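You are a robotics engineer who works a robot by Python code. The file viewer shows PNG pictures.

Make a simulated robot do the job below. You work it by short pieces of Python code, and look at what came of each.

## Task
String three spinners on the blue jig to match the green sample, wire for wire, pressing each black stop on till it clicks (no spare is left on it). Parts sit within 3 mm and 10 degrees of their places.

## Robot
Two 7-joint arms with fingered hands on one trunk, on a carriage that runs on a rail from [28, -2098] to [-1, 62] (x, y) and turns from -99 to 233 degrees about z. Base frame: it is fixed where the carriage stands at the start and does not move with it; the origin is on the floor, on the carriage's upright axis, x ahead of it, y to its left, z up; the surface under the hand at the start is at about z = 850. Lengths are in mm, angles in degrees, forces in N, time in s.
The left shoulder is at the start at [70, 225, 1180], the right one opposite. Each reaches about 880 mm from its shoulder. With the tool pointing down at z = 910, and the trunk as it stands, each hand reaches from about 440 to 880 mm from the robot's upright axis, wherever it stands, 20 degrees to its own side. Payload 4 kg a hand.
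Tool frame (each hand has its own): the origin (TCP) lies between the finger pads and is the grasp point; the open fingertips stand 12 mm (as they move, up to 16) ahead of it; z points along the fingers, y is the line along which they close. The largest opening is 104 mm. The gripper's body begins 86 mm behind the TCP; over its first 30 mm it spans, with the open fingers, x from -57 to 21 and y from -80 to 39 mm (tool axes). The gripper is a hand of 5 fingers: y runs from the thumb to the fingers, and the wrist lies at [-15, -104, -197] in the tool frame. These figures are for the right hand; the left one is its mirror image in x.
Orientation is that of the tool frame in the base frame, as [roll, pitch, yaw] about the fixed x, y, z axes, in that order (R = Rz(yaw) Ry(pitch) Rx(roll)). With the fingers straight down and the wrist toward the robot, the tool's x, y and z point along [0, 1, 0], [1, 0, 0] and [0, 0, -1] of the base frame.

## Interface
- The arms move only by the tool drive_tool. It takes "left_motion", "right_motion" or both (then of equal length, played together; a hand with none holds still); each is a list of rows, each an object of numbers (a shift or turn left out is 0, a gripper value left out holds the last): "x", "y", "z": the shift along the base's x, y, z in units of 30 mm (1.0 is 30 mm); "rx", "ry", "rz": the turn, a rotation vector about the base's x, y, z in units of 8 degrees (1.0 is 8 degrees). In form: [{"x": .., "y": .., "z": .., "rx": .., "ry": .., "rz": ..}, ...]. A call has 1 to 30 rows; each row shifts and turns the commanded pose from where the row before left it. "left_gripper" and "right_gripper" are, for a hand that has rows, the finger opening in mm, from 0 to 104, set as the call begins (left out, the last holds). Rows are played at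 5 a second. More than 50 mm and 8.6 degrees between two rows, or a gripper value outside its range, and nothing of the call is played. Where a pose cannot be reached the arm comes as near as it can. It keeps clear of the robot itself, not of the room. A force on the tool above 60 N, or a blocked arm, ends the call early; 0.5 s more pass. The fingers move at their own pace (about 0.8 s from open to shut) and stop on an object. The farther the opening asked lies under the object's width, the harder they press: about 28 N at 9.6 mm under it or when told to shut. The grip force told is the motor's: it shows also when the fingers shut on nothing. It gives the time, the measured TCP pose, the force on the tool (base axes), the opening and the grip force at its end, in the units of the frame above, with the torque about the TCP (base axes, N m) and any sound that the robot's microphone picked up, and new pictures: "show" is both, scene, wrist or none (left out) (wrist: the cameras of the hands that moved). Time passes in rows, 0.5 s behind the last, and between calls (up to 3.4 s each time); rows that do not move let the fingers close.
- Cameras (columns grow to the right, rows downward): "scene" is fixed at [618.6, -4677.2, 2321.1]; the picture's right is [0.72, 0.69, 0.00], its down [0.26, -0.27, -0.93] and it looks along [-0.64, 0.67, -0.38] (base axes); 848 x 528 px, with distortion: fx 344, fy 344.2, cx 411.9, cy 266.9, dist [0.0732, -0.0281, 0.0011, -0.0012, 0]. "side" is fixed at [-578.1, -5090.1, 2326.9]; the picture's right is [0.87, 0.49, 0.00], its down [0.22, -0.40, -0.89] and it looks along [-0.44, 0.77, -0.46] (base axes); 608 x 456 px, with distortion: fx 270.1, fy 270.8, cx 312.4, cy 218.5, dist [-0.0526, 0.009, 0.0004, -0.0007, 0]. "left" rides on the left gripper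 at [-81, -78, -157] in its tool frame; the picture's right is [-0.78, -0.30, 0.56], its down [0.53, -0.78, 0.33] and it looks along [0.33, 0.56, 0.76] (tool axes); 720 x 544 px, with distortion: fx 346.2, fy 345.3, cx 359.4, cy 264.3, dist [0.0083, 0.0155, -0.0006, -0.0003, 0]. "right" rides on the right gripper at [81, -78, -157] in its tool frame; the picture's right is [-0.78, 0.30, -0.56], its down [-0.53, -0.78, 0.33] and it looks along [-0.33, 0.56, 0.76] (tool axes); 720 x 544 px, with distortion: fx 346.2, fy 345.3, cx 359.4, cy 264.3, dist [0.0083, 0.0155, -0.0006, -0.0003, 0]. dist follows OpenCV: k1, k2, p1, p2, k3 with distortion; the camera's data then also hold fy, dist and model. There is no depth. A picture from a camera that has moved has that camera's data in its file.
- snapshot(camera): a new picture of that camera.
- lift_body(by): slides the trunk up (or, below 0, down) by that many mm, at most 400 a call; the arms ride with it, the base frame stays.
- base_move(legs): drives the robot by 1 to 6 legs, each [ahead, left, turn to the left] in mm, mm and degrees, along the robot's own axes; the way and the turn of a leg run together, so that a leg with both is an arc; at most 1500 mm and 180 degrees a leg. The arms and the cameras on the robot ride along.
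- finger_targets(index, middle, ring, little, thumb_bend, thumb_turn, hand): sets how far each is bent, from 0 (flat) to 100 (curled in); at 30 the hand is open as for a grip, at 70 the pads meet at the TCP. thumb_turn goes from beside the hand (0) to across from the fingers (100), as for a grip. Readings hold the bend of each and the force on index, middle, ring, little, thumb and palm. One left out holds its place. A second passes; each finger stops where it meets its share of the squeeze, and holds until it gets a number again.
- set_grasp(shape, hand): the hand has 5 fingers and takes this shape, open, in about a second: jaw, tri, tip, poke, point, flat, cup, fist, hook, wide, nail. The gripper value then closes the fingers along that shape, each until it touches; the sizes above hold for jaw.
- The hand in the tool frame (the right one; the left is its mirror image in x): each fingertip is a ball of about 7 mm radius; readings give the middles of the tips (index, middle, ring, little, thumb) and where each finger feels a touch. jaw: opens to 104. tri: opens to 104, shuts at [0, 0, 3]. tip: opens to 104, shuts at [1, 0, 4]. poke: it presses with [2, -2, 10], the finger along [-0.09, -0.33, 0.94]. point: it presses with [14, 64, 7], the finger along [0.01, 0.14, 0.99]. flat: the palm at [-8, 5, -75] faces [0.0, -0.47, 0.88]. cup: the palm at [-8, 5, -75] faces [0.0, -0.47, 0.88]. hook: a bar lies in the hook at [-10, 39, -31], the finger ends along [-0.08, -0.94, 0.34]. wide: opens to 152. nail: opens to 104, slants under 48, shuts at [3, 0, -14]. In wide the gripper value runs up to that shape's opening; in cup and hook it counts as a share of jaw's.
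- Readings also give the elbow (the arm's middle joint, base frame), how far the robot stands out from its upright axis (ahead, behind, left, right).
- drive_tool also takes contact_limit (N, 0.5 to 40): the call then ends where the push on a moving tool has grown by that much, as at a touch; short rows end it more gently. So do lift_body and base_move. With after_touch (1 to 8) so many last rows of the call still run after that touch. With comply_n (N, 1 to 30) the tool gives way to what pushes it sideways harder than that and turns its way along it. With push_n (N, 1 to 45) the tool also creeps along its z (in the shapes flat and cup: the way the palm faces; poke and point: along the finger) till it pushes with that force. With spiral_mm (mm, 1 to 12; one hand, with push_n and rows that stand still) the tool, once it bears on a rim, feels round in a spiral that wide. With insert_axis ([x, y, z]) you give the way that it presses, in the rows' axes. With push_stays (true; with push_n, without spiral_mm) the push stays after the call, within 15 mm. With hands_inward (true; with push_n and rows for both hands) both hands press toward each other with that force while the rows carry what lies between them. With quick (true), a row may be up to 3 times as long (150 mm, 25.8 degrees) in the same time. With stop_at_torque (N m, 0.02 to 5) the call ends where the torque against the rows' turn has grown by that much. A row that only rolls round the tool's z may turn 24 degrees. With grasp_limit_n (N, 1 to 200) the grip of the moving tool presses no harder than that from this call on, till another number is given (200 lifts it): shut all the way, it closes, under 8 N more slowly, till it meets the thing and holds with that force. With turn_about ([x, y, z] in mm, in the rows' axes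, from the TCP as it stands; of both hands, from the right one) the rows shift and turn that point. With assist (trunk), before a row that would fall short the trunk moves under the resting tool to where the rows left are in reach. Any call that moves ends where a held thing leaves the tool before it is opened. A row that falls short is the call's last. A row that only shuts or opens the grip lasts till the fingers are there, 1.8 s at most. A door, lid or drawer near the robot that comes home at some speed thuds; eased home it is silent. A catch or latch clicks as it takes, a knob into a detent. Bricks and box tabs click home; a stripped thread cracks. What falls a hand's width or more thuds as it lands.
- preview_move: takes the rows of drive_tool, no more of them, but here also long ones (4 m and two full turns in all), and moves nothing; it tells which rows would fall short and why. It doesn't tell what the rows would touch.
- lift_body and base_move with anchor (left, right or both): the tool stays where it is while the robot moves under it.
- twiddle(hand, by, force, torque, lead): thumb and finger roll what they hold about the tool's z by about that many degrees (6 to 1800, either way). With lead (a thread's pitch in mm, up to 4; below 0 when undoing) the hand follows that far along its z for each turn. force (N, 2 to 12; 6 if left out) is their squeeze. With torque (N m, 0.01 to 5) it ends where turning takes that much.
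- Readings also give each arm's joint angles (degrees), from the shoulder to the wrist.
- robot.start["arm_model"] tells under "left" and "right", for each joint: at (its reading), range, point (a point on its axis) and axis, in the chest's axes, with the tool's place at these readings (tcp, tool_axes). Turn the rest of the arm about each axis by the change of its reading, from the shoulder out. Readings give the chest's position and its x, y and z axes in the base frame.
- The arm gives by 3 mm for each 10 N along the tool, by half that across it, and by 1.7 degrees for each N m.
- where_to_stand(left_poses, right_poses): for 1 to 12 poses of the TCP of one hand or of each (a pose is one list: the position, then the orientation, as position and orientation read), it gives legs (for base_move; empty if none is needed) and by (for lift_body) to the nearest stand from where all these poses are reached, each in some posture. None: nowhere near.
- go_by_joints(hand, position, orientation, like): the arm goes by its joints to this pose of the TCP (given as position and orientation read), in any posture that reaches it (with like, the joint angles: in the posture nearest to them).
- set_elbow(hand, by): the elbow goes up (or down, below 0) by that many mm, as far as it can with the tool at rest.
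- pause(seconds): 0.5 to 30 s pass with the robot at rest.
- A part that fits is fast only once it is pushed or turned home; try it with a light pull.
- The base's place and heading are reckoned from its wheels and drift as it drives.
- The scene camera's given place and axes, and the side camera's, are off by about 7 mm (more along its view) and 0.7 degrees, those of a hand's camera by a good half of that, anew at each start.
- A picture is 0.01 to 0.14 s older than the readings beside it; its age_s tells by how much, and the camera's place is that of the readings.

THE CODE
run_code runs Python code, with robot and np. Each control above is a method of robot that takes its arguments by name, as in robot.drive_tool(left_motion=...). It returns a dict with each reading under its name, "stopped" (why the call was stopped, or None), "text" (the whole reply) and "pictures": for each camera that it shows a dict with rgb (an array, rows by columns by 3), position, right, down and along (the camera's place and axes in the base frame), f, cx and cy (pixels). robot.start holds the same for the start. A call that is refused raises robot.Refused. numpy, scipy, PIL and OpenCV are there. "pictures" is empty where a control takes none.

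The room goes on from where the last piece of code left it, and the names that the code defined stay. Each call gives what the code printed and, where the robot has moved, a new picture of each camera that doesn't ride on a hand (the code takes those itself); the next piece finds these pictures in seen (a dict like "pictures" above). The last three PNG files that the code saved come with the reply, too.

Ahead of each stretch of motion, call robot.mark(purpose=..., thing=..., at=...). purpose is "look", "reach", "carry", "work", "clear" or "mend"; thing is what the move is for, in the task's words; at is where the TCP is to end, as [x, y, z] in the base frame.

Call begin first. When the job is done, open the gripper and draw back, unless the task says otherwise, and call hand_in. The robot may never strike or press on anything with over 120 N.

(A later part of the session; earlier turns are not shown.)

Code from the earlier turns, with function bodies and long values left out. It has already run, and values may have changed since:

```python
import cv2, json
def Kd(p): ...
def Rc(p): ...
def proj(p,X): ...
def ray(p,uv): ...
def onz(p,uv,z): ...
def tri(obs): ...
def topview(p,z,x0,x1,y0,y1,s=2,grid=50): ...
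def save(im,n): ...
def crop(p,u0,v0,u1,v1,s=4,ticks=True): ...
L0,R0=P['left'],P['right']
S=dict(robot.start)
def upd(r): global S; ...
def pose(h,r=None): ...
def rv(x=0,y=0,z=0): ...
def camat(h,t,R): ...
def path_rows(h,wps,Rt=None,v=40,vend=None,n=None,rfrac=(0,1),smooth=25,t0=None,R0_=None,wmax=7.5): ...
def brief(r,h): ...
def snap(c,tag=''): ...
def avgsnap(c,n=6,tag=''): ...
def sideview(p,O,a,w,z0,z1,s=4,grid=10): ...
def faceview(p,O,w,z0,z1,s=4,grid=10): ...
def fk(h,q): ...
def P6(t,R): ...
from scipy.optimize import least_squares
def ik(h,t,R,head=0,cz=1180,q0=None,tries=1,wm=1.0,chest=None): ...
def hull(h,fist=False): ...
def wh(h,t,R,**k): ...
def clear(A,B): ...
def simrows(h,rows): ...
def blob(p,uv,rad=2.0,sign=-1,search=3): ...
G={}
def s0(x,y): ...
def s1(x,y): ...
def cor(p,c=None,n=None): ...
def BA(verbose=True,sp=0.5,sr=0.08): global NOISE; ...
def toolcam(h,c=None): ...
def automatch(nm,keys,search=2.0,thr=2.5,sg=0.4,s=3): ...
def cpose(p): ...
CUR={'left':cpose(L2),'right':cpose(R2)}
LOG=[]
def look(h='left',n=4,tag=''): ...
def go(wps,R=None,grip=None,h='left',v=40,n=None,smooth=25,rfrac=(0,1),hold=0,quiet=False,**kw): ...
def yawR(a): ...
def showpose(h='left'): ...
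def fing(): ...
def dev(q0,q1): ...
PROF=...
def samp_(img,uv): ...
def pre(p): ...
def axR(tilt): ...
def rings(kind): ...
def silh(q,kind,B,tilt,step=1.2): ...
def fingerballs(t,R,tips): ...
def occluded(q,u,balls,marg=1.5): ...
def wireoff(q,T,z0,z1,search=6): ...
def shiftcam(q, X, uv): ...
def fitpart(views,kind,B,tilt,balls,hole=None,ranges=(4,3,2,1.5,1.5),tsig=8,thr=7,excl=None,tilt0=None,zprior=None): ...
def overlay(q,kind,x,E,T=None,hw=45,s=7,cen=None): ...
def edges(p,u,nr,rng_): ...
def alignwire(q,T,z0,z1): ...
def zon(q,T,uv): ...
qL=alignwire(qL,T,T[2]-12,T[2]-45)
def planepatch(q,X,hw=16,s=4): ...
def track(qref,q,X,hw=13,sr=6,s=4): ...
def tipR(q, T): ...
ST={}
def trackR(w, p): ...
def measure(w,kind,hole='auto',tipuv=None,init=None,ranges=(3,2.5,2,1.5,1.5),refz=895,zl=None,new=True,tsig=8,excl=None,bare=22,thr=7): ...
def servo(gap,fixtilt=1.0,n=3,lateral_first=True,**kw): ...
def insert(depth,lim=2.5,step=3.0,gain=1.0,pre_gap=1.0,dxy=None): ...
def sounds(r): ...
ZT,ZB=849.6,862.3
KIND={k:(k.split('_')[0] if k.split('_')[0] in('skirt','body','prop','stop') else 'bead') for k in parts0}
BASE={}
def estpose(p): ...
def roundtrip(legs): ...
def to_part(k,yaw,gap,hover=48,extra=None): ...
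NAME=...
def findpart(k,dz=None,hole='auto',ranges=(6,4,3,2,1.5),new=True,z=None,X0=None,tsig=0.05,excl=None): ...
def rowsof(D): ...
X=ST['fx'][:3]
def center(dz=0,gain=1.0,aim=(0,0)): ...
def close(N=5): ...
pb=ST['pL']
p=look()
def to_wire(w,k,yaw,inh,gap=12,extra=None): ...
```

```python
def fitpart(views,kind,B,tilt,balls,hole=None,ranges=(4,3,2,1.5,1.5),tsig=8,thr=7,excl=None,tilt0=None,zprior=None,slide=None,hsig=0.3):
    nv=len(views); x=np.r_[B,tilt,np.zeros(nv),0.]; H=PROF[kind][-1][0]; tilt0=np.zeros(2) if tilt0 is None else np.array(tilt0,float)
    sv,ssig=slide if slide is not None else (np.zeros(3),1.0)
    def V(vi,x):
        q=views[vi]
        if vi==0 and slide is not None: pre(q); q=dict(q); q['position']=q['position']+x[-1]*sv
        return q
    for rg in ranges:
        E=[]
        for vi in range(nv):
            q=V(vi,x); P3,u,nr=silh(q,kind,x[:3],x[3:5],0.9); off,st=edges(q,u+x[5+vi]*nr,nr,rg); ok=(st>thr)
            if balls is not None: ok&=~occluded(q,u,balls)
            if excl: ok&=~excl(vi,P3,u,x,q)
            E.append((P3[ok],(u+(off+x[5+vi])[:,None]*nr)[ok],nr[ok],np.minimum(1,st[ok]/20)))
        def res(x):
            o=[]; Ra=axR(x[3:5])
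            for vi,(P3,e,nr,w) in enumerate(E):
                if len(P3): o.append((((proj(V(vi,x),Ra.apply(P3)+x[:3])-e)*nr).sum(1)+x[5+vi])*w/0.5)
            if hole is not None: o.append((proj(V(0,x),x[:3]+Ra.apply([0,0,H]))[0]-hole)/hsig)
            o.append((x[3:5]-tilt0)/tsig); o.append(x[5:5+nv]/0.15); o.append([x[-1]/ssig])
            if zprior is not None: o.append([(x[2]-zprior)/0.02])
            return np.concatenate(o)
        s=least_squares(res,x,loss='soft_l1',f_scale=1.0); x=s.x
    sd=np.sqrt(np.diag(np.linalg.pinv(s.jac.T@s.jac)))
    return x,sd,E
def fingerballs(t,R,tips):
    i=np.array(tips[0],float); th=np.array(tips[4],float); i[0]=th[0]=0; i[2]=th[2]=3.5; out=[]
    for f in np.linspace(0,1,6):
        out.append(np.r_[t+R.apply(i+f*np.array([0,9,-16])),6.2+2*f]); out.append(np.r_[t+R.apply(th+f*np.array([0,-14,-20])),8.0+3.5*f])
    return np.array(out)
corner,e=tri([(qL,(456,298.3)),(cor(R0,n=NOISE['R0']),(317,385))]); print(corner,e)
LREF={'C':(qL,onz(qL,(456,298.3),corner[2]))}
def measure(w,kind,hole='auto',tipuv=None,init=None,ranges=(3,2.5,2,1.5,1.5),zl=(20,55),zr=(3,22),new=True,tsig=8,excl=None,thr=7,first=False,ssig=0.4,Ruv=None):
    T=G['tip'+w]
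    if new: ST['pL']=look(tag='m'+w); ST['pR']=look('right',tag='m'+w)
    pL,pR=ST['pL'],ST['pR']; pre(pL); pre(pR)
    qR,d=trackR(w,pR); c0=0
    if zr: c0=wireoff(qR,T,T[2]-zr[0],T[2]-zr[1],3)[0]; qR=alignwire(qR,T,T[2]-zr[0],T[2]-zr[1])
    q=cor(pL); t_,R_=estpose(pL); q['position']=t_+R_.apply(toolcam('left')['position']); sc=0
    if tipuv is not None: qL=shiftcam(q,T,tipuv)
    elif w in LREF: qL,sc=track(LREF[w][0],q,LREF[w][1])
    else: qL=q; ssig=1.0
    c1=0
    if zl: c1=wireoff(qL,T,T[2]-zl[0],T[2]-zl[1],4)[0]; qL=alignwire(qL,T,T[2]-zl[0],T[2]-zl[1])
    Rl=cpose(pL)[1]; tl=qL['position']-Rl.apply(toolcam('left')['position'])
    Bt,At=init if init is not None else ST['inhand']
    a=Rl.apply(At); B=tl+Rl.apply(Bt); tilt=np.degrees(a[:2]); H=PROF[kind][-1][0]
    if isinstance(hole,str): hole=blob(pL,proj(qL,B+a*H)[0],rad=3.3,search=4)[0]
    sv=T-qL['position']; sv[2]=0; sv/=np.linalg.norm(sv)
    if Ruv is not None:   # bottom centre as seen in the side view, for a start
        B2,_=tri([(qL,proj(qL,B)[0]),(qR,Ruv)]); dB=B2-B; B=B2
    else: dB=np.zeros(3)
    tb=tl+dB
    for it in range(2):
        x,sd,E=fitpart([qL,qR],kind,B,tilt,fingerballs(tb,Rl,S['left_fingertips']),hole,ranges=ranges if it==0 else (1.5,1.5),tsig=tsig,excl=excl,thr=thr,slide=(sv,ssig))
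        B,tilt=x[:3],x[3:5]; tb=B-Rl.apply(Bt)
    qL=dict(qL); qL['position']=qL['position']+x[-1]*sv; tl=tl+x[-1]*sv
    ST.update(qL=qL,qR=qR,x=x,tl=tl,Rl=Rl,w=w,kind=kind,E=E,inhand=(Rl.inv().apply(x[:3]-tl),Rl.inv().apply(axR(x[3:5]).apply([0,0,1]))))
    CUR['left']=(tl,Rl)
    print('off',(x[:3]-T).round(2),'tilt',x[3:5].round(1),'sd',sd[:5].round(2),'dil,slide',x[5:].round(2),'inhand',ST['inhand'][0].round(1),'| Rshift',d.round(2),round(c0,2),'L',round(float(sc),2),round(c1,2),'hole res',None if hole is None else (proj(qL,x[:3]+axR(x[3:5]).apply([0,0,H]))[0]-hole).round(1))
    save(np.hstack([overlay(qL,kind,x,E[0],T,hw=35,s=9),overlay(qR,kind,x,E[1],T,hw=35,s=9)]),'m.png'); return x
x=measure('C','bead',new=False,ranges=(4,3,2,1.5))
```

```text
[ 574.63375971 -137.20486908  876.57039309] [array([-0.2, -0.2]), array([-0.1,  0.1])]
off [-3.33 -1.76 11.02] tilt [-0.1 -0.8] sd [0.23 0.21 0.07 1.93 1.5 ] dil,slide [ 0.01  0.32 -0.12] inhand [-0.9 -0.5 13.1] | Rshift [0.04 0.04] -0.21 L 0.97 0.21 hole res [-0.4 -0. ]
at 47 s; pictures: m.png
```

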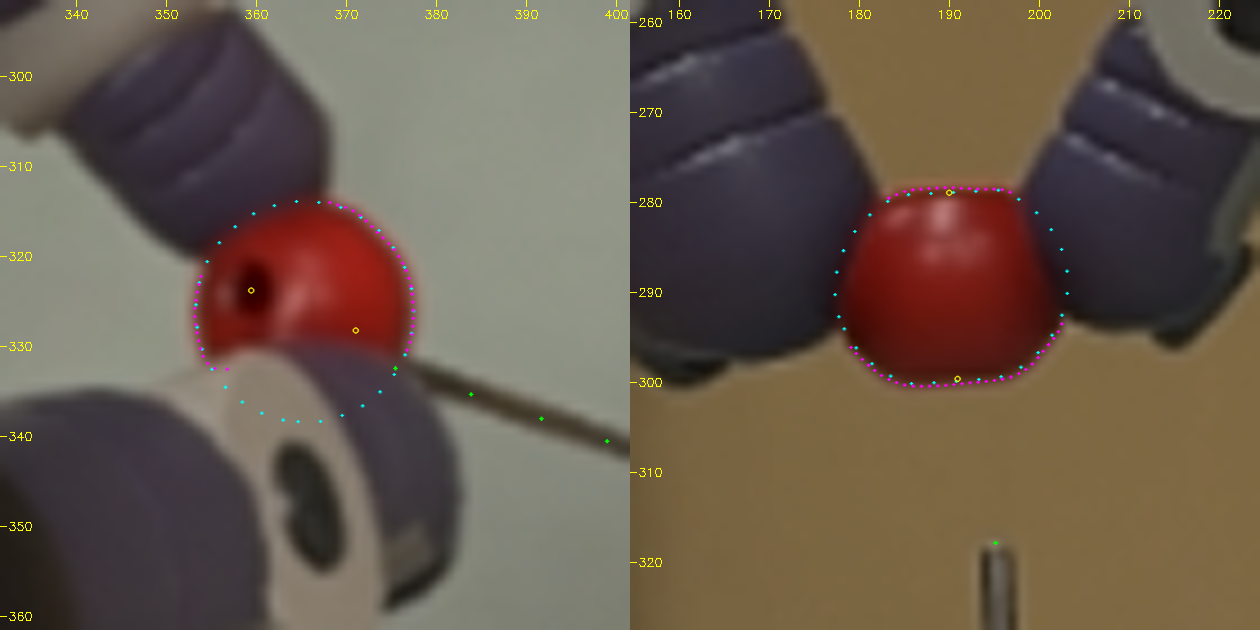

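```python
r=servo(2.5,fixtilt=0)
x=measure('C','bead')
```

```text
left t 47.9 stop None pos [541.7, -91.8, 1051.1] ori [-180.0, 0.1, 49.7] F [0.2, 0.5, 0.3] gap 5.2 gripF 4.9
{'left_touch': [[-2.5, 4.9, 4.8], None, None, None, [-0.2, -6.0, 4.8]]}
off [ 0.39 -0.32  1.8 ] tilt [-2.  -2.1] sd [0.21 0.22 0.05 1.74 1.48] dil,slide [ 0.06  0.14 -0.27] inhand [-0.6 -0.4 13.2] | Rshift [-0.07 -0.06] 0.03 L 0.97 0.49 hole res [-0.  0.]
at 48 s; pictures: scene, side, m.png
```

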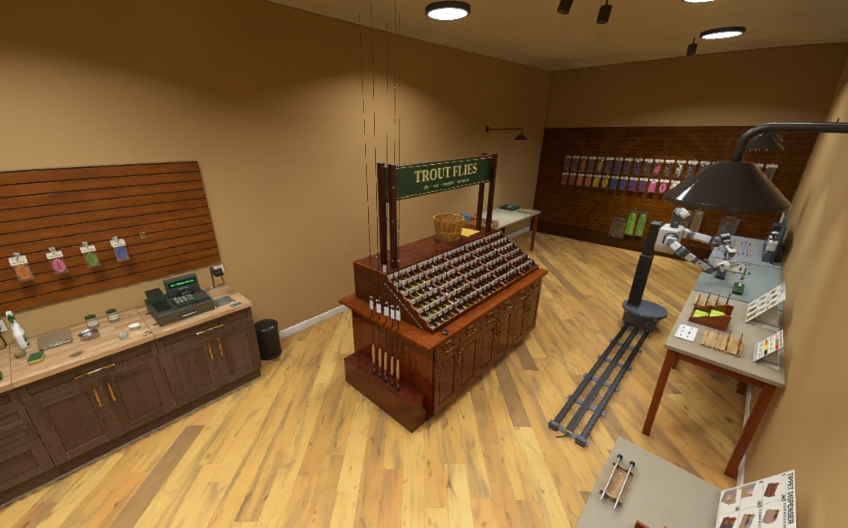

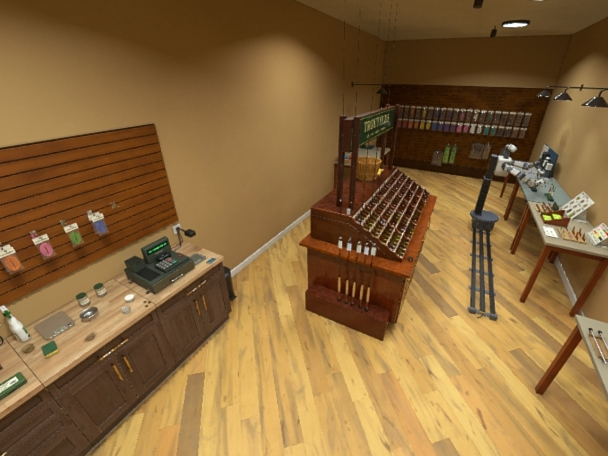

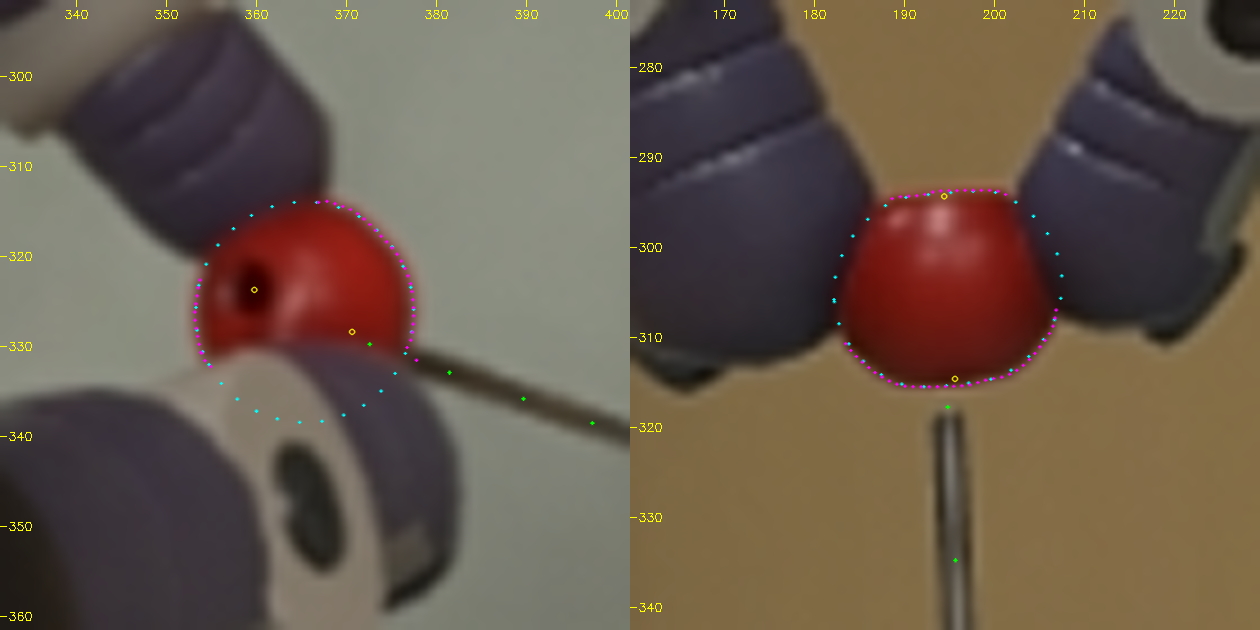

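```python
def touchinfo(r): return [k for k in r if 'touch in row' in k or 'ound' in k or 'click' in k], r['stopped']
def insert(depth,lim=2.5,step=4.0,gain=0.7,pre_gap=1.0,dxy=None):
    x=ST['x']; T=G['tip'+ST['w']]; off=x[:3]-T; d=-gain*off[:2] if dxy is None else np.array(dxy)
    dz0=max(0,off[2]-pre_gap); D=[[d[0],d[1],-dz0]]
    rest=off[2]-dz0+depth; k=0
    while rest>1e-6:
        s=min(rest,[1.2,1.5,2.5][k] if k<3 else step); D.append([0,0,-s]); rest-=s; k+=1
    r=upd(robot.drive_tool(left_motion=rowsof(D),contact_limit=lim)); brief(r,'left'); print(touchinfo(r)); fing()
    both(); return r
def both(n=2,name='h.png'):
    T=G['tip'+ST['w']]; pl=look('left',n); pr=look('right',n); CUR['left']=estpose(pl)
    uv=proj(cor(pr),T)[0].astype(int); u0=max(0,uv[0]-45)
    save(np.hstack([crop(pl,320,280,410,370,7),crop(pr,u0,uv[1]-35,u0+90,uv[1]+55,7)]),name)
r=insert(17)
```

```text
left t 49.8 stop None pos [541.3, -90.3, 1033.3] ori [179.9, 0.1, 49.7] F [0.1, -0.5, -0.3] gap 5.1 gripF 5.3
([], None)
tips [-1.2, 9.9, 4.0] [-0.5, -12.4, 3.0] fF [4.0, 0.1, 0.1, 0.1, 4.1, 0.0] gap 5.1 gripF 5.3 F [0.1, -0.5, -0.3]
at 50 s; pictures: scene, side, h.png
```

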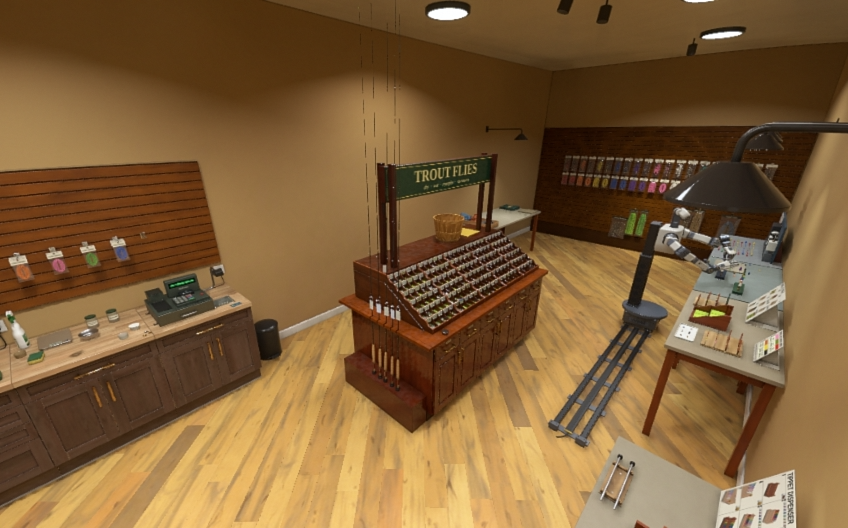

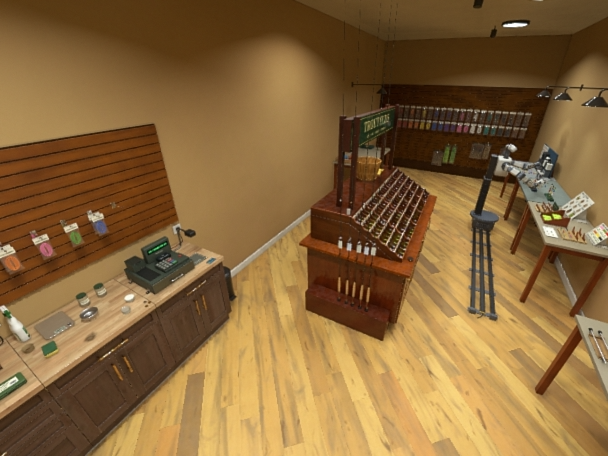

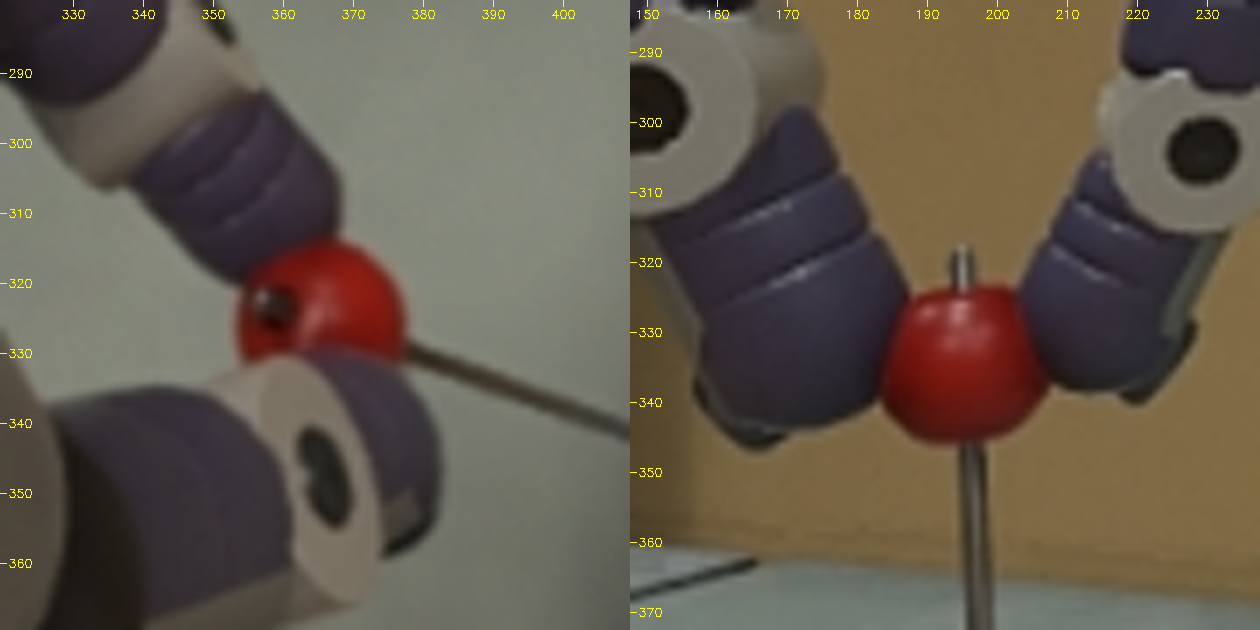

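```python
def release(k,gap=25):
    t=CUR['left'][0]; robot.mark(purpose='clear',thing=NAME[k],at=[float(t[0].round()),float(t[1].round()),1080.])
    r=upd(robot.drive_tool(left_motion=[dict(x=0)],left_gripper=gap)); print('released',touchinfo(r),sounds(r))
def jigpic(n=2):
    p=look('right',n); save(crop(p,0,290,260,544,3),'r.png'); return p
def check_trip(k,yaw,w,yw):
    b=BASE[k]; t,R=CUR['left']; T=G['tip'+w]
    s=roundtrip([([t[0],t[1],1080],R),([(t[0]+b[0])/2,165,1078],yawR((yaw+yw)/2)),(b+[0,0,90],yawR(yaw)),(b+[0,0,12],yawR(yaw)),(b+[0,0,70],yawR(yaw)),([(T[0]+b[0])/2,165,1080],yawR((yaw+yw)/2)),(T+[0,0,44],yawR(yw)),(T+[0,0,-12],yawR(yw))])
    print('trip',k,yaw,s); return 'every row' in s
release('red_n')
if check_trip('white_n',-40,'C',-40):
    to_part('white_n',-40,25); x=findpart('white_n'); jigpic()
```

```text
released ([], None) []
trip white_n -40 every row is in reach
left t 54.8 stop None pos [414.4, 281.4, 895.9] ori [-180.0, 0.1, 49.7] F [0.3, 0.6, -0.1] gap 22.4 gripF 0.1
[34.1, 86.3, -50.1, 129.7, 74.4, -42.9, 4.6]
white_n at [413.63 282.68 849.6 ] tilt [-0. -0.] d(prev) [ 2.3 -0.1] tool [ 0.18 -0.73 46.79] tcp [414.2 282.1 896.4] rot [ -0.    0.1 -40.1] dil 0.02 hole res [-1.  0.]
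at 55 s; pictures: scene, side, m.png, r.png
```

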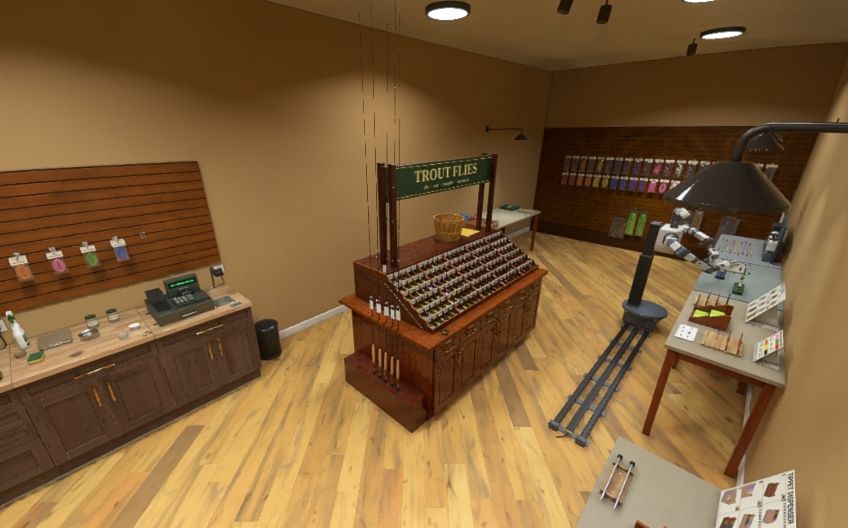

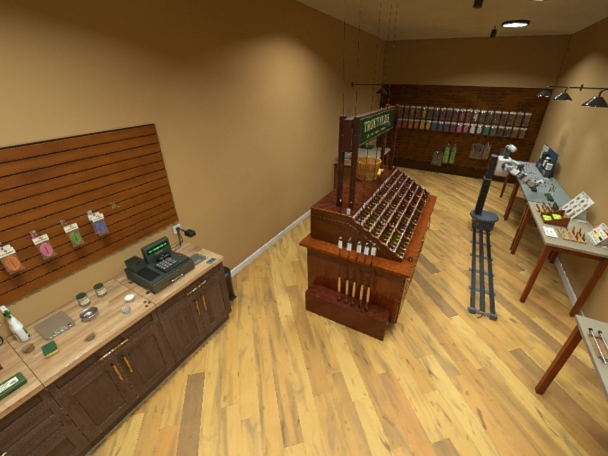

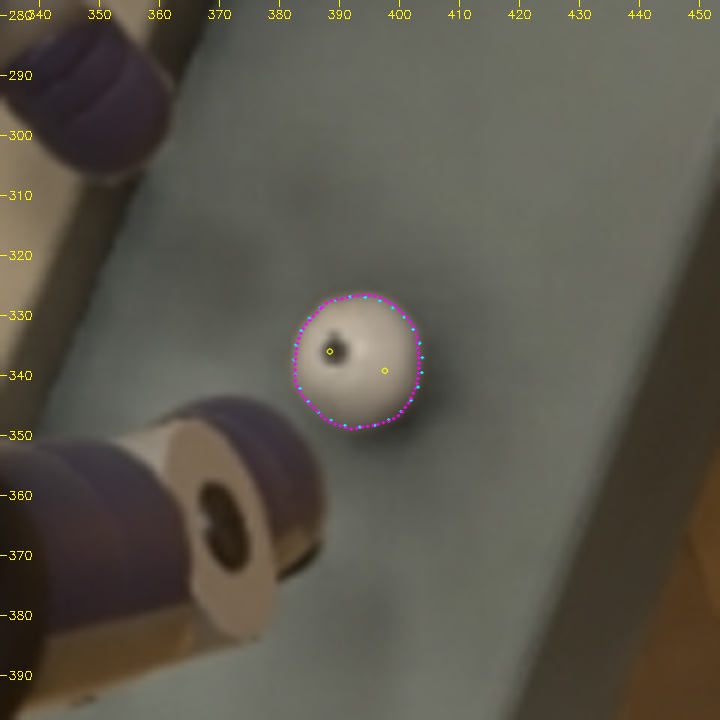

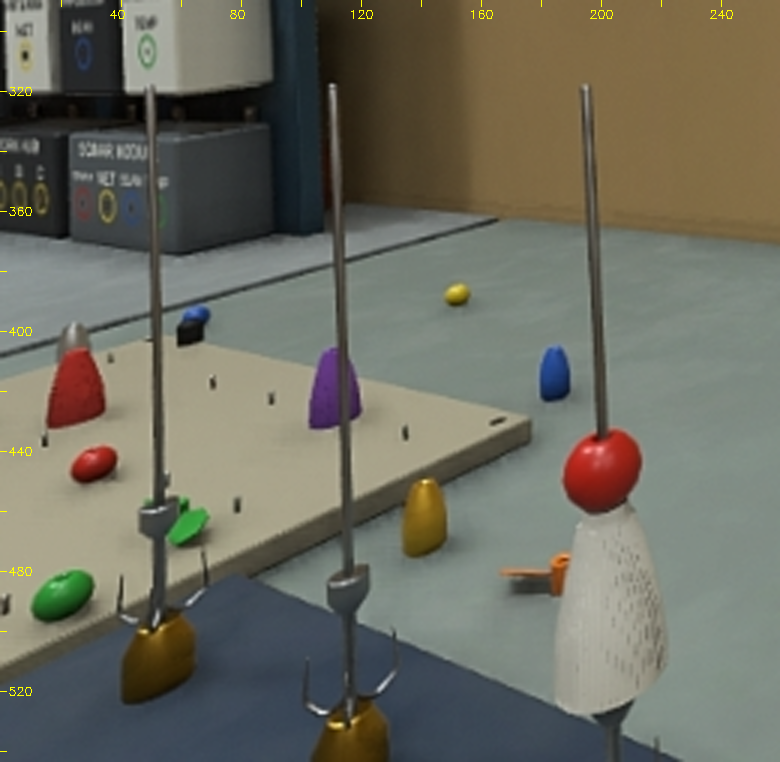

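```python
def descend_touch(k,back=0.8):
    t,R=CUR['left']; X=ST['fx'][:3].copy(); BASE[k]=X.copy(); d=X[:2]-t[:2]; dz=t[2]-(X[2]+15.0)
    D=[[d[0]/2,d[1]/2,-dz*f] for f in(.2,.3)]+[[0,0,-dz*f] for f in(.25,.17,.08)]+[[0,0,-0.7]]*10+[[0,0,back]]
    r=upd(robot.drive_tool(left_motion=rowsof(D),contact_limit=1.5,after_touch=1)); print(touchinfo(r),r['left_position']); fing(); return r
def toolxy(): t,R=CUR['left']; return R.inv().apply(ST['fx'][:3]-t)
descend_touch('white_n'); x=findpart('white_n',z=ZT+12.7); print(estpose(ST['pL'])[0])
```

```text
(['a touch in row 12; it went on from row 16'], None) [411.9, 283.7, 864.2]
tips [0.0, 19.4, 4.7] [0.1, -20.7, 2.4] fF [0.0, 0.1, 0.0, 0.1, 0.1, 0.1] gap 25.3 gripF 0.1 F [1.3, 0.0, -1.2]
white_n at [411.88 283.55 849.6 ] tilt [-0. -0.] d(prev) [-1.8  0.9] tool [-0.28 -0.23 12.7 ] tcp [412.3 283.6 862.3] rot [ -0.    0.1 -40.1] dil 0.24 hole res [-0.8  0.5]
[412.25237872 283.61792347 863.76408335]
at 59 s; pictures: scene, side, m.png
```

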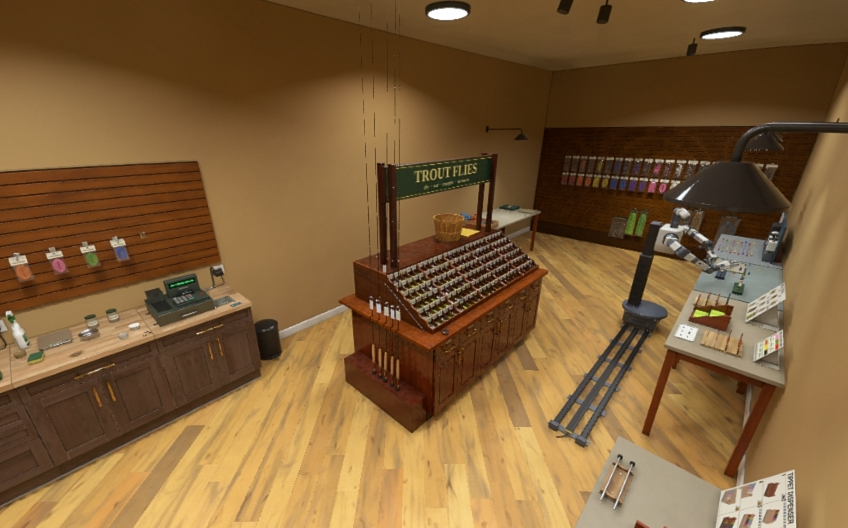

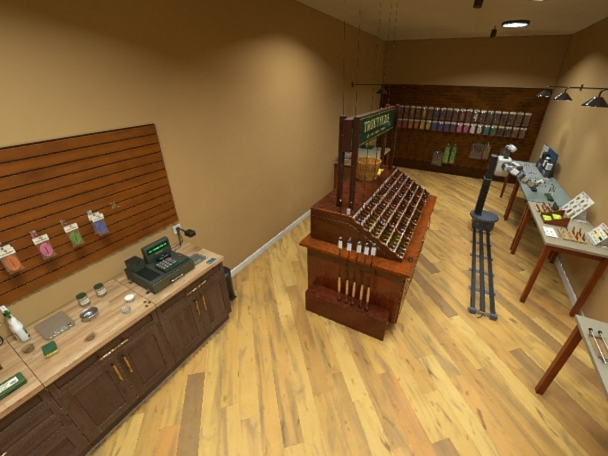

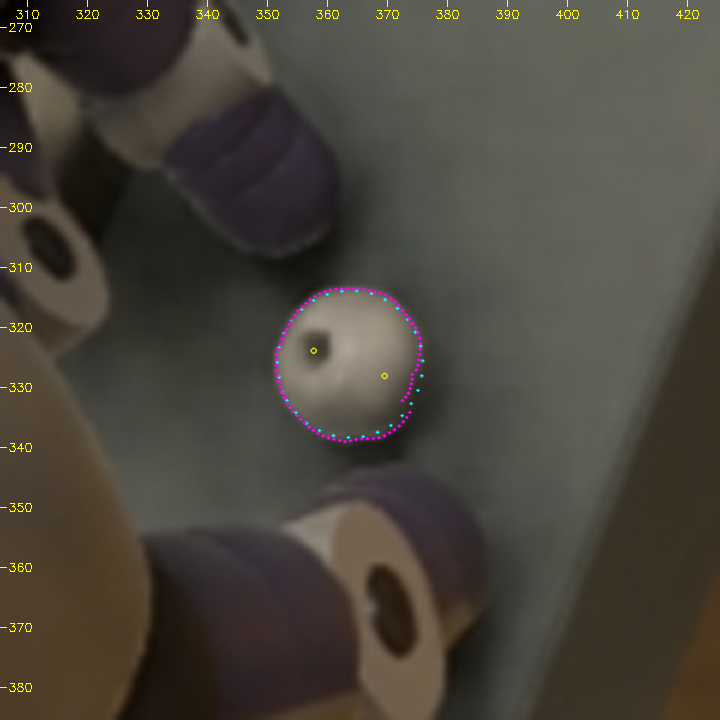

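```python
BIAS={'C':np.array([2.3,1.5,0.5]),'B':np.array([2.3,1.5,0.5]),'A':np.array([2.3,1.5,0.5])}
def grab(N=5,lo=19,hi=28):
    pb=ST['pL']; close(N); p=look('left',2); ST['pheld']=p
    save(np.hstack([crop(pb,325,285,405,365,6),crop(p,325,285,405,365,6)]),'g.png')
    tp=S['left_fingertips']; d=tp[0][1]-tp[4][1]; mid=(tp[0][1]+tp[4][1])/2; f=S['left_finger forces']
    ok=lo<d<hi and abs(mid+1)<2.5 and min(f[0],f[4])>0.5*N and abs(f[0]-f[4])<0.25*N+0.3
    print('span',round(d,1),'mid',round(mid,1),'ok',ok); return ok
def to_wire(w,k,yaw,inh,gap=11,extra=None):
    T=G['tip'+w]; t,R=CUR['left']; Rw=yawR(yaw); tg=T+[0,0,gap]-Rw.apply(inh)+BIAS[w]
    robot.mark(purpose='carry',thing=NAME[k],at=[float(v) for v in (T+[0,0,-5]).round()])
    zc=max(1080,tg[2]+14); f=np.clip((165-t[1])/(tg[1]-t[1]),0,1)
    wps=[t+[0,0,55]]+([[t[0]+(tg[0]-t[0])*f,165,zc]] if extra is None else list(extra))+[[tg[0],tg[1],zc],tg]
    r=go(wps,Rw,v=42,smooth=25,rfrac=(0.1,0.9)); print(S['left_joint angles']); fing()
    ST['inhand']=(np.array(inh,float),np.array([0,0,-1.])); ST['w']=w; ST['kind']=KIND[k]
if grab():
    to_wire('C','white_n',-40,[-0.3,-0.2,13.0]); x=measure('C','bead',ranges=(5,4,3,2,1.5))
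```

```text
tips [-2.6, 8.9, 3.3] [0.8, -13.3, 3.4] fF [4.8, 0.1, 0.1, 0.1, 5.2, 0.0] gap 6.2 gripF 4.3 F [-0.7, 0.0, -0.5]
touch [[-1.6, 3.2, 5.2], None, None, None, [0.4, -7.1, 4.3]] t 60.1
span 22.2 mid -2.2 ok True
left t 64.1 stop stopped in row 16 (left hand): the held thing left the tool; the commanded pose is now the measured one pos [543.3, -91.5, 1060.2] ori [179.9, 0.1, 50.2] F [-0.6, 0.3, -0.4] gap 0.1 gripF 5.0
{'heard': 'thud', 'stopped in row 16 (left hand)': 'the held thing left the tool; the commanded pose is now the measured one'}
[78.2, 10.2, -62.1, 95.5, 56.9, -86.7, 35.6]
tips [-1.6, 4.6, 3.4] [0.2, -7.7, 3.1] fF [0.1, 0.1, 0.0, 0.0, 0.0, 0.0] gap 0.1 gripF 5.0 F [-0.6, 0.3, -0.4]
off [ 7.12 -5.04 15.55] tilt [-41.3  12.9] sd [0.3  0.31 0.19 1.87 2.23] dil,slide [ 0.03 -0.01  0.69] inhand [-0.3  6.7  8.3] | Rshift [-0.06 -0.07] -0.03 L 0.97 0.05 hole res [ 0.  -0.1]
at 65 s; pictures: scene, side, g.png, m.png
```

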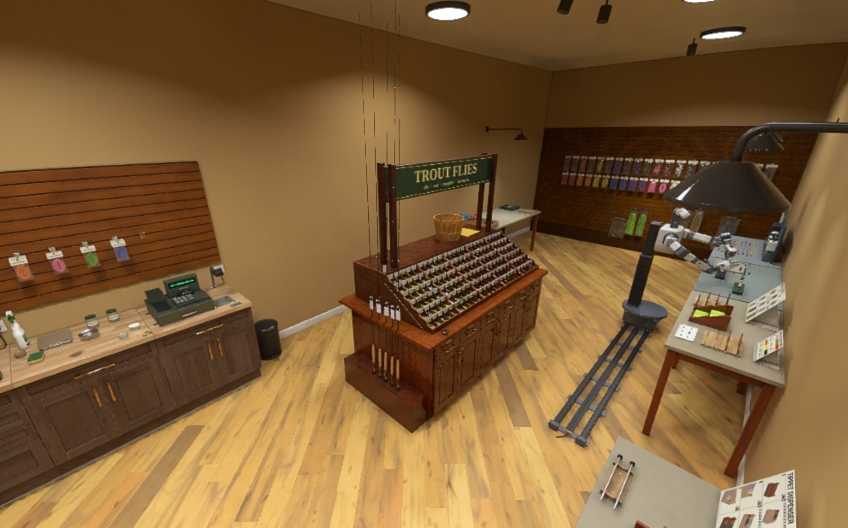

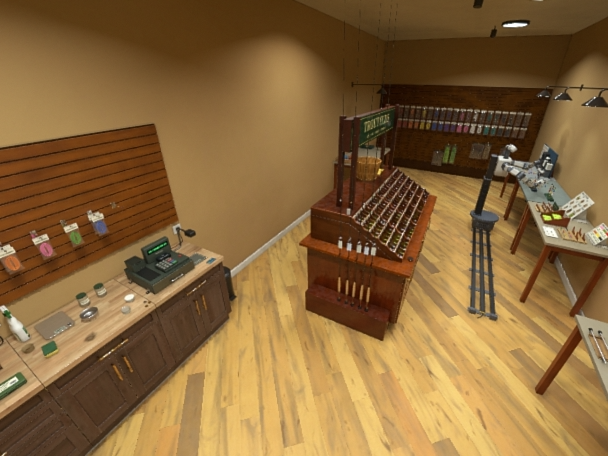

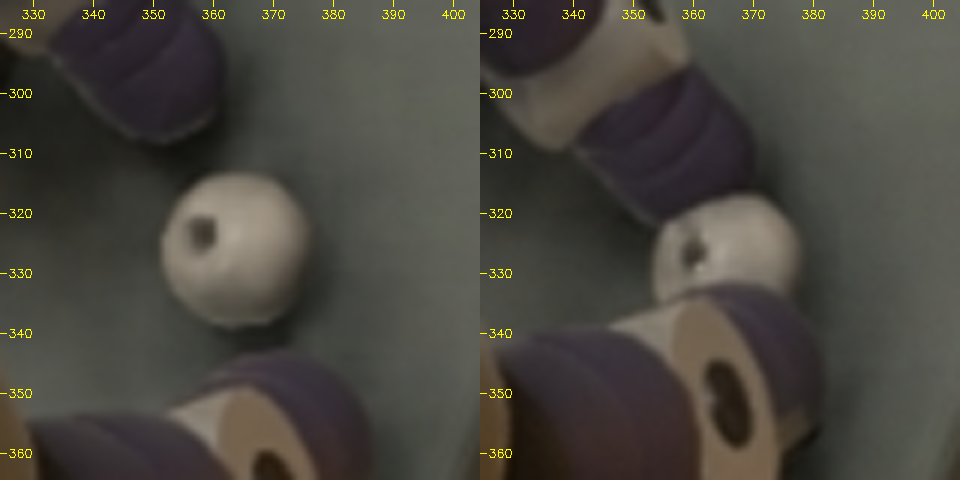

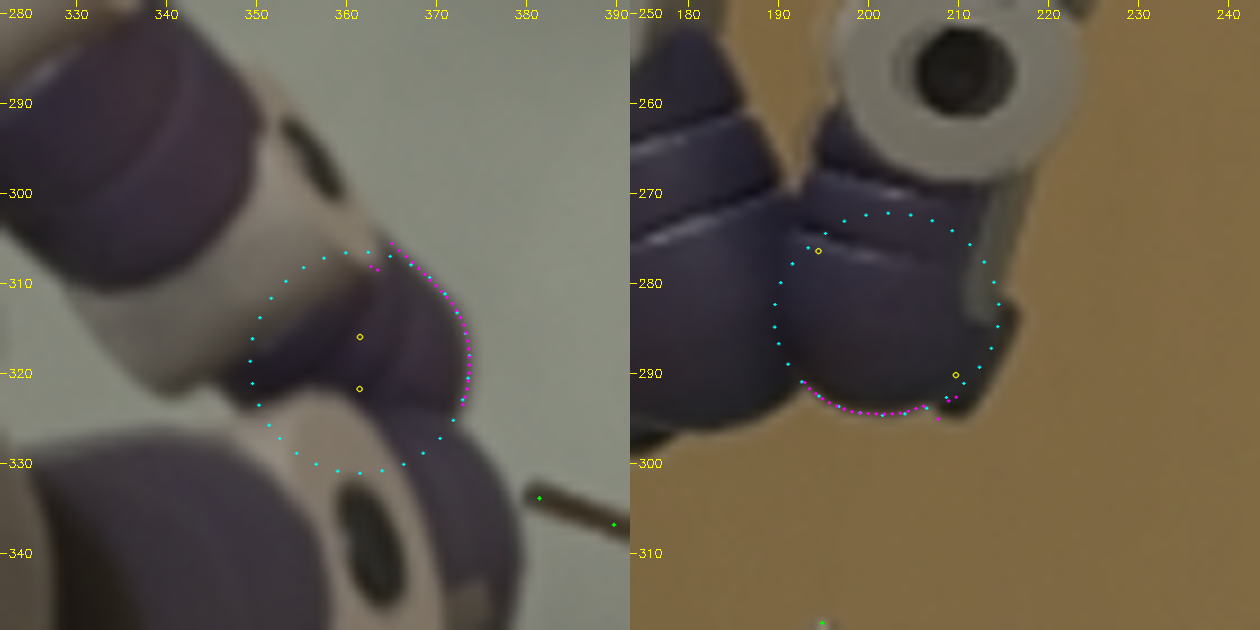

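```python
print(LOG[-1][-700:])
pl=look('left',3); pr=look('right',3); save(pl['rgb'],'l.png'); save(pr['rgb'],'r.png')
ps=avgsnap('scene',6); save(crop(ps,600,200,820,420,5),'s.png')
```

```text
, 30.0, 97.0]
right_finger forces: [0.0, 0.0, 0.1, 0.1, 0.1, 0.0]
right_fingertips: [[5.7, 57.1, 3.1], [-11.5, 59.3, 3.7], [-27.7, 58.9, -0.2], [-42.6, 57.4, -19.4], [-0.7, -59.8, 2.0]]
right_joint angles: [87.4, 64.7, -120.7, 103.9, -102.5, -46.1, -140.9]
right_elbow: [230.2, -526.8, 1157.9]
left joints allow a turn about the tool's z of: [120.0, -120.0]
trunk travel left (down, up): [-673.0, 267.0]
robot x, y, heading: [-2.5, 2.3, 0.3]
stands out: [646.0, 228.0, 335.0, 2320.0]
chest position: [-0.1, -0.9, 1178.3]
chest axes: [[1.0, 0.0, 0.0], [0.0, 1.0, 0.0], [0.0, 0.0, 1.0]]
heard: thud
stopped in row 16 (left hand): the held thing left the tool; the commanded pose is now the measured one
at 65 s; pictures: l.png, r.png, s.png
```

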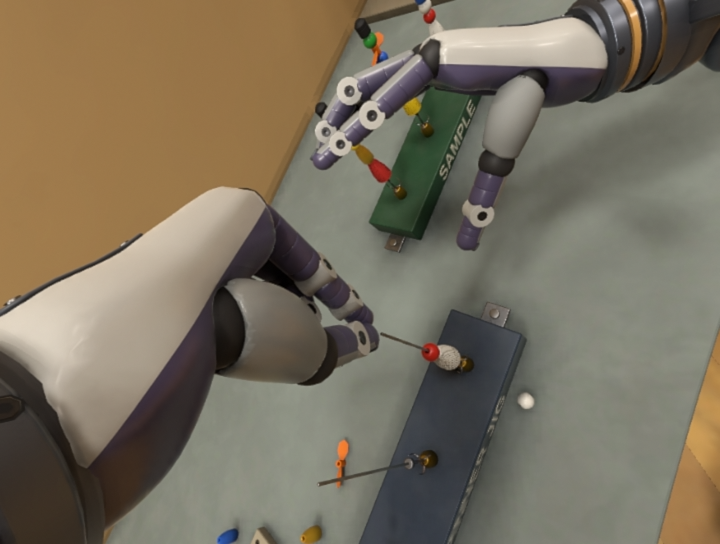

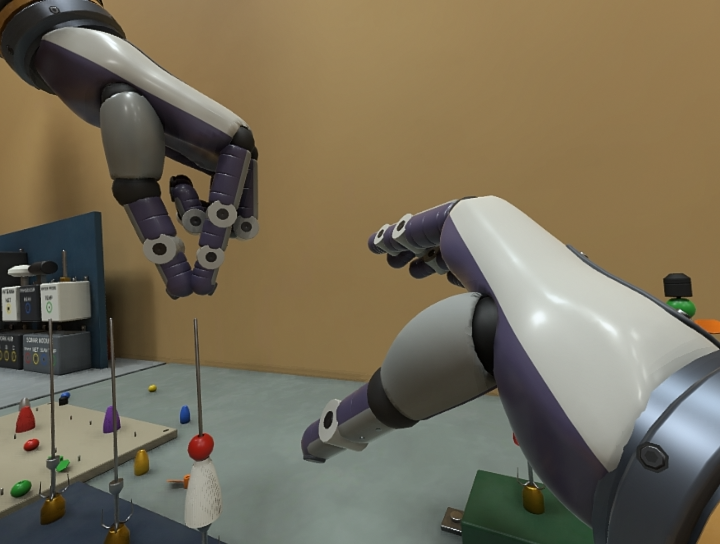

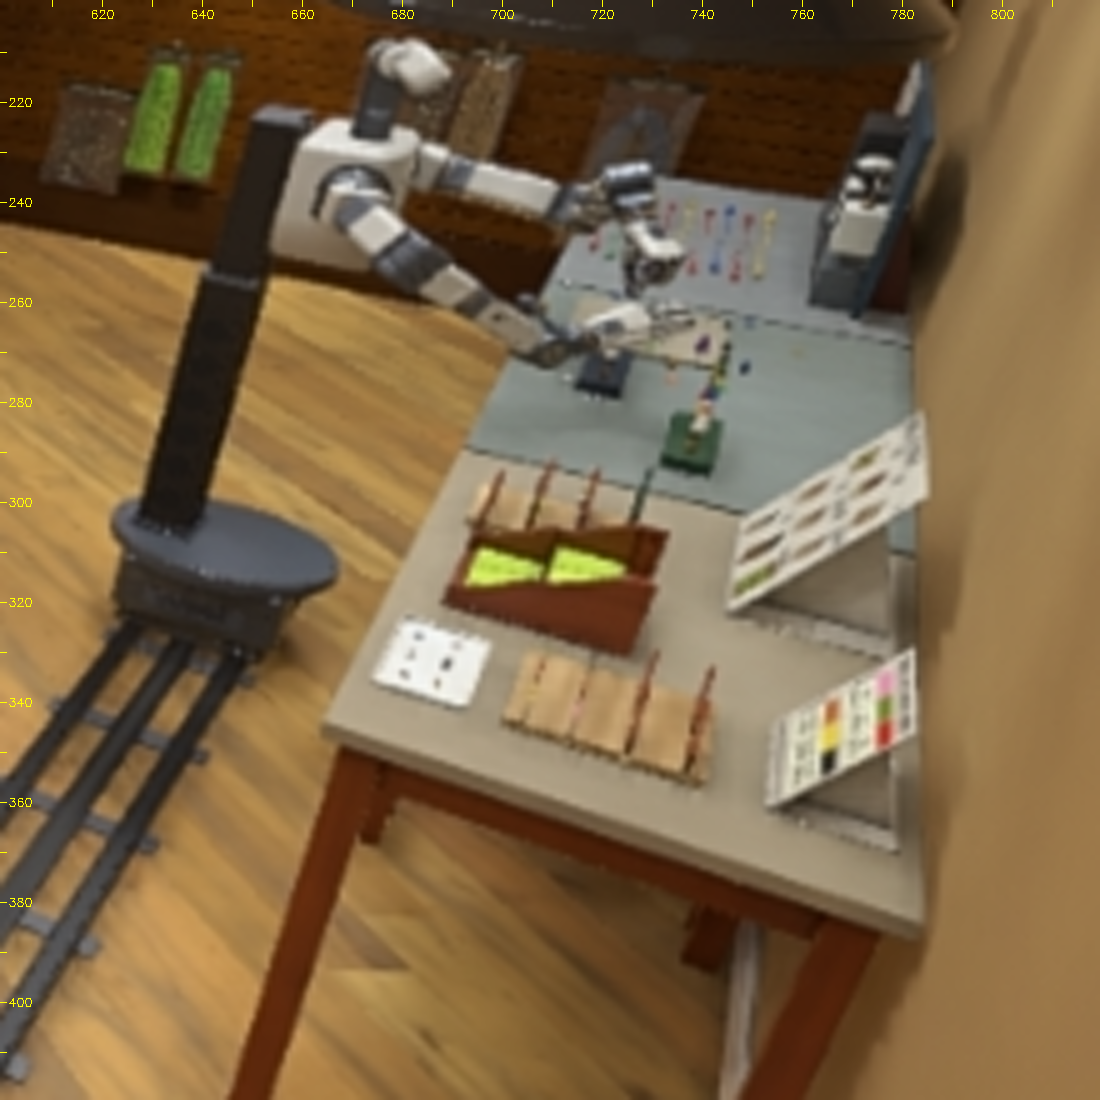

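```python
pl=look('left',10); q=cor(pl); q,sc=track(LREF['C'][0],q,LREF['C'][1]); print(sc)
Xw=onz(q,(526.3,401),ZT+6.5); print(Xw)
for uv in [(525.5,338),(497,408),(449,543)]: print(onz(q,uv,ZT),onz(q,uv,876.5))
im=crop(pl,506,381,546,421,20); save(im,'l.png')
save(topview(q,ZT+6.5,440,600,-170,30,5,grid=20),'s.png')
g=pl['rgb'][388:415,513:540].mean(2); g=np.clip((g-90)*2.2,0,255).astype(np.uint8); save(cv2.resize(g,None,fx=28,fy=28,interpolation=cv2.INTER_CUBIC),'r.png')
```

```text
0.9723156
[487.59047503 -85.77073186 856.1       ]
[ 507.30610142 -138.44113121  849.6       ] [ 501.5857473  -135.91231091  876.5       ]
[508.75247102 -67.75918993 849.6       ] [502.92470926 -70.47922129 876.5       ]
[507.12840664  55.82334676 849.6       ] [501.42124816  43.92605752 876.5       ]
at 65 s; pictures: l.png, s.png, r.png
```

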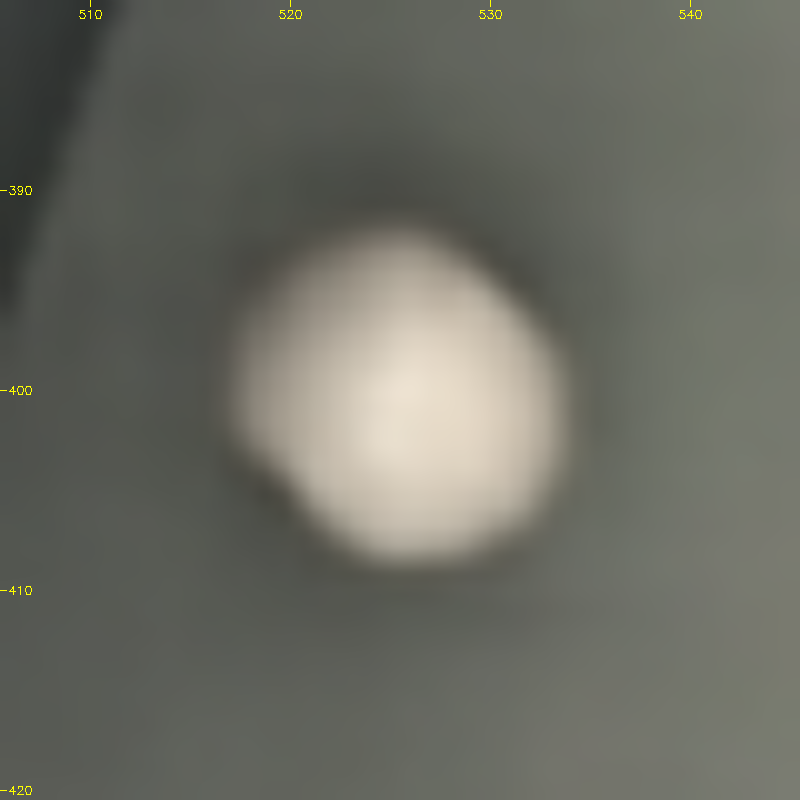

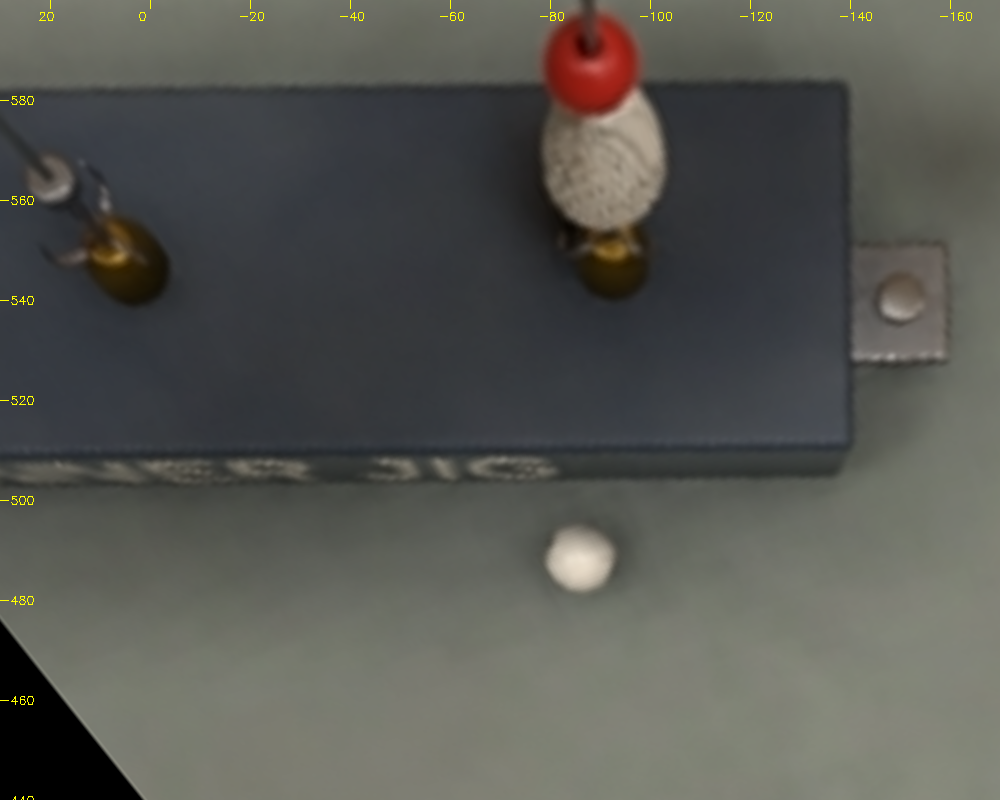

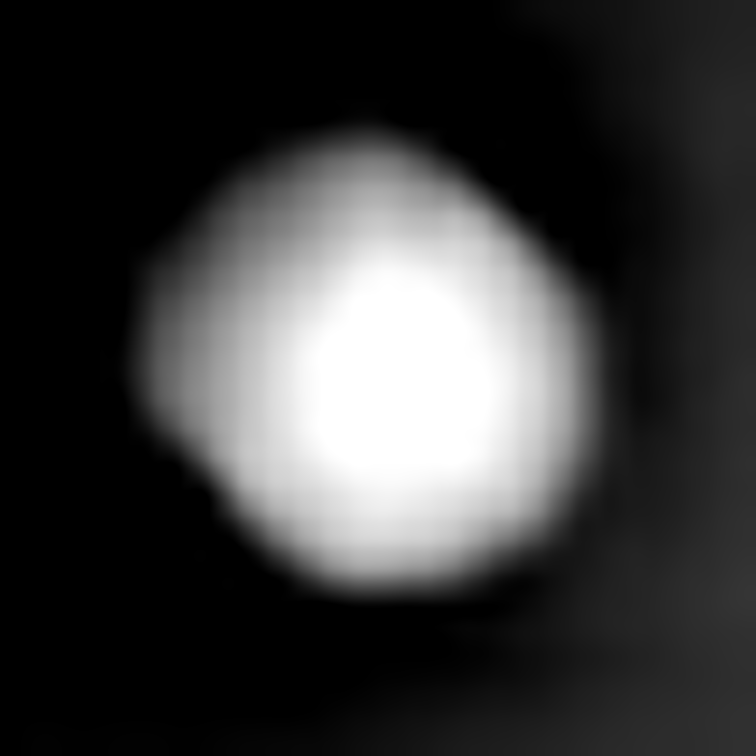

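```python
LOST=dict(pic=pl,q=q,X=Xw)
p=look('left',1); CUR['left']=estpose(p)
for yw in (-30,-10,10):
    if check_trip('white_l',yw,'C',-40): break
print(yw)
```

```text
trip white_l -30 every row is in reach
-30
at 65 s; pictures: scene, side
```

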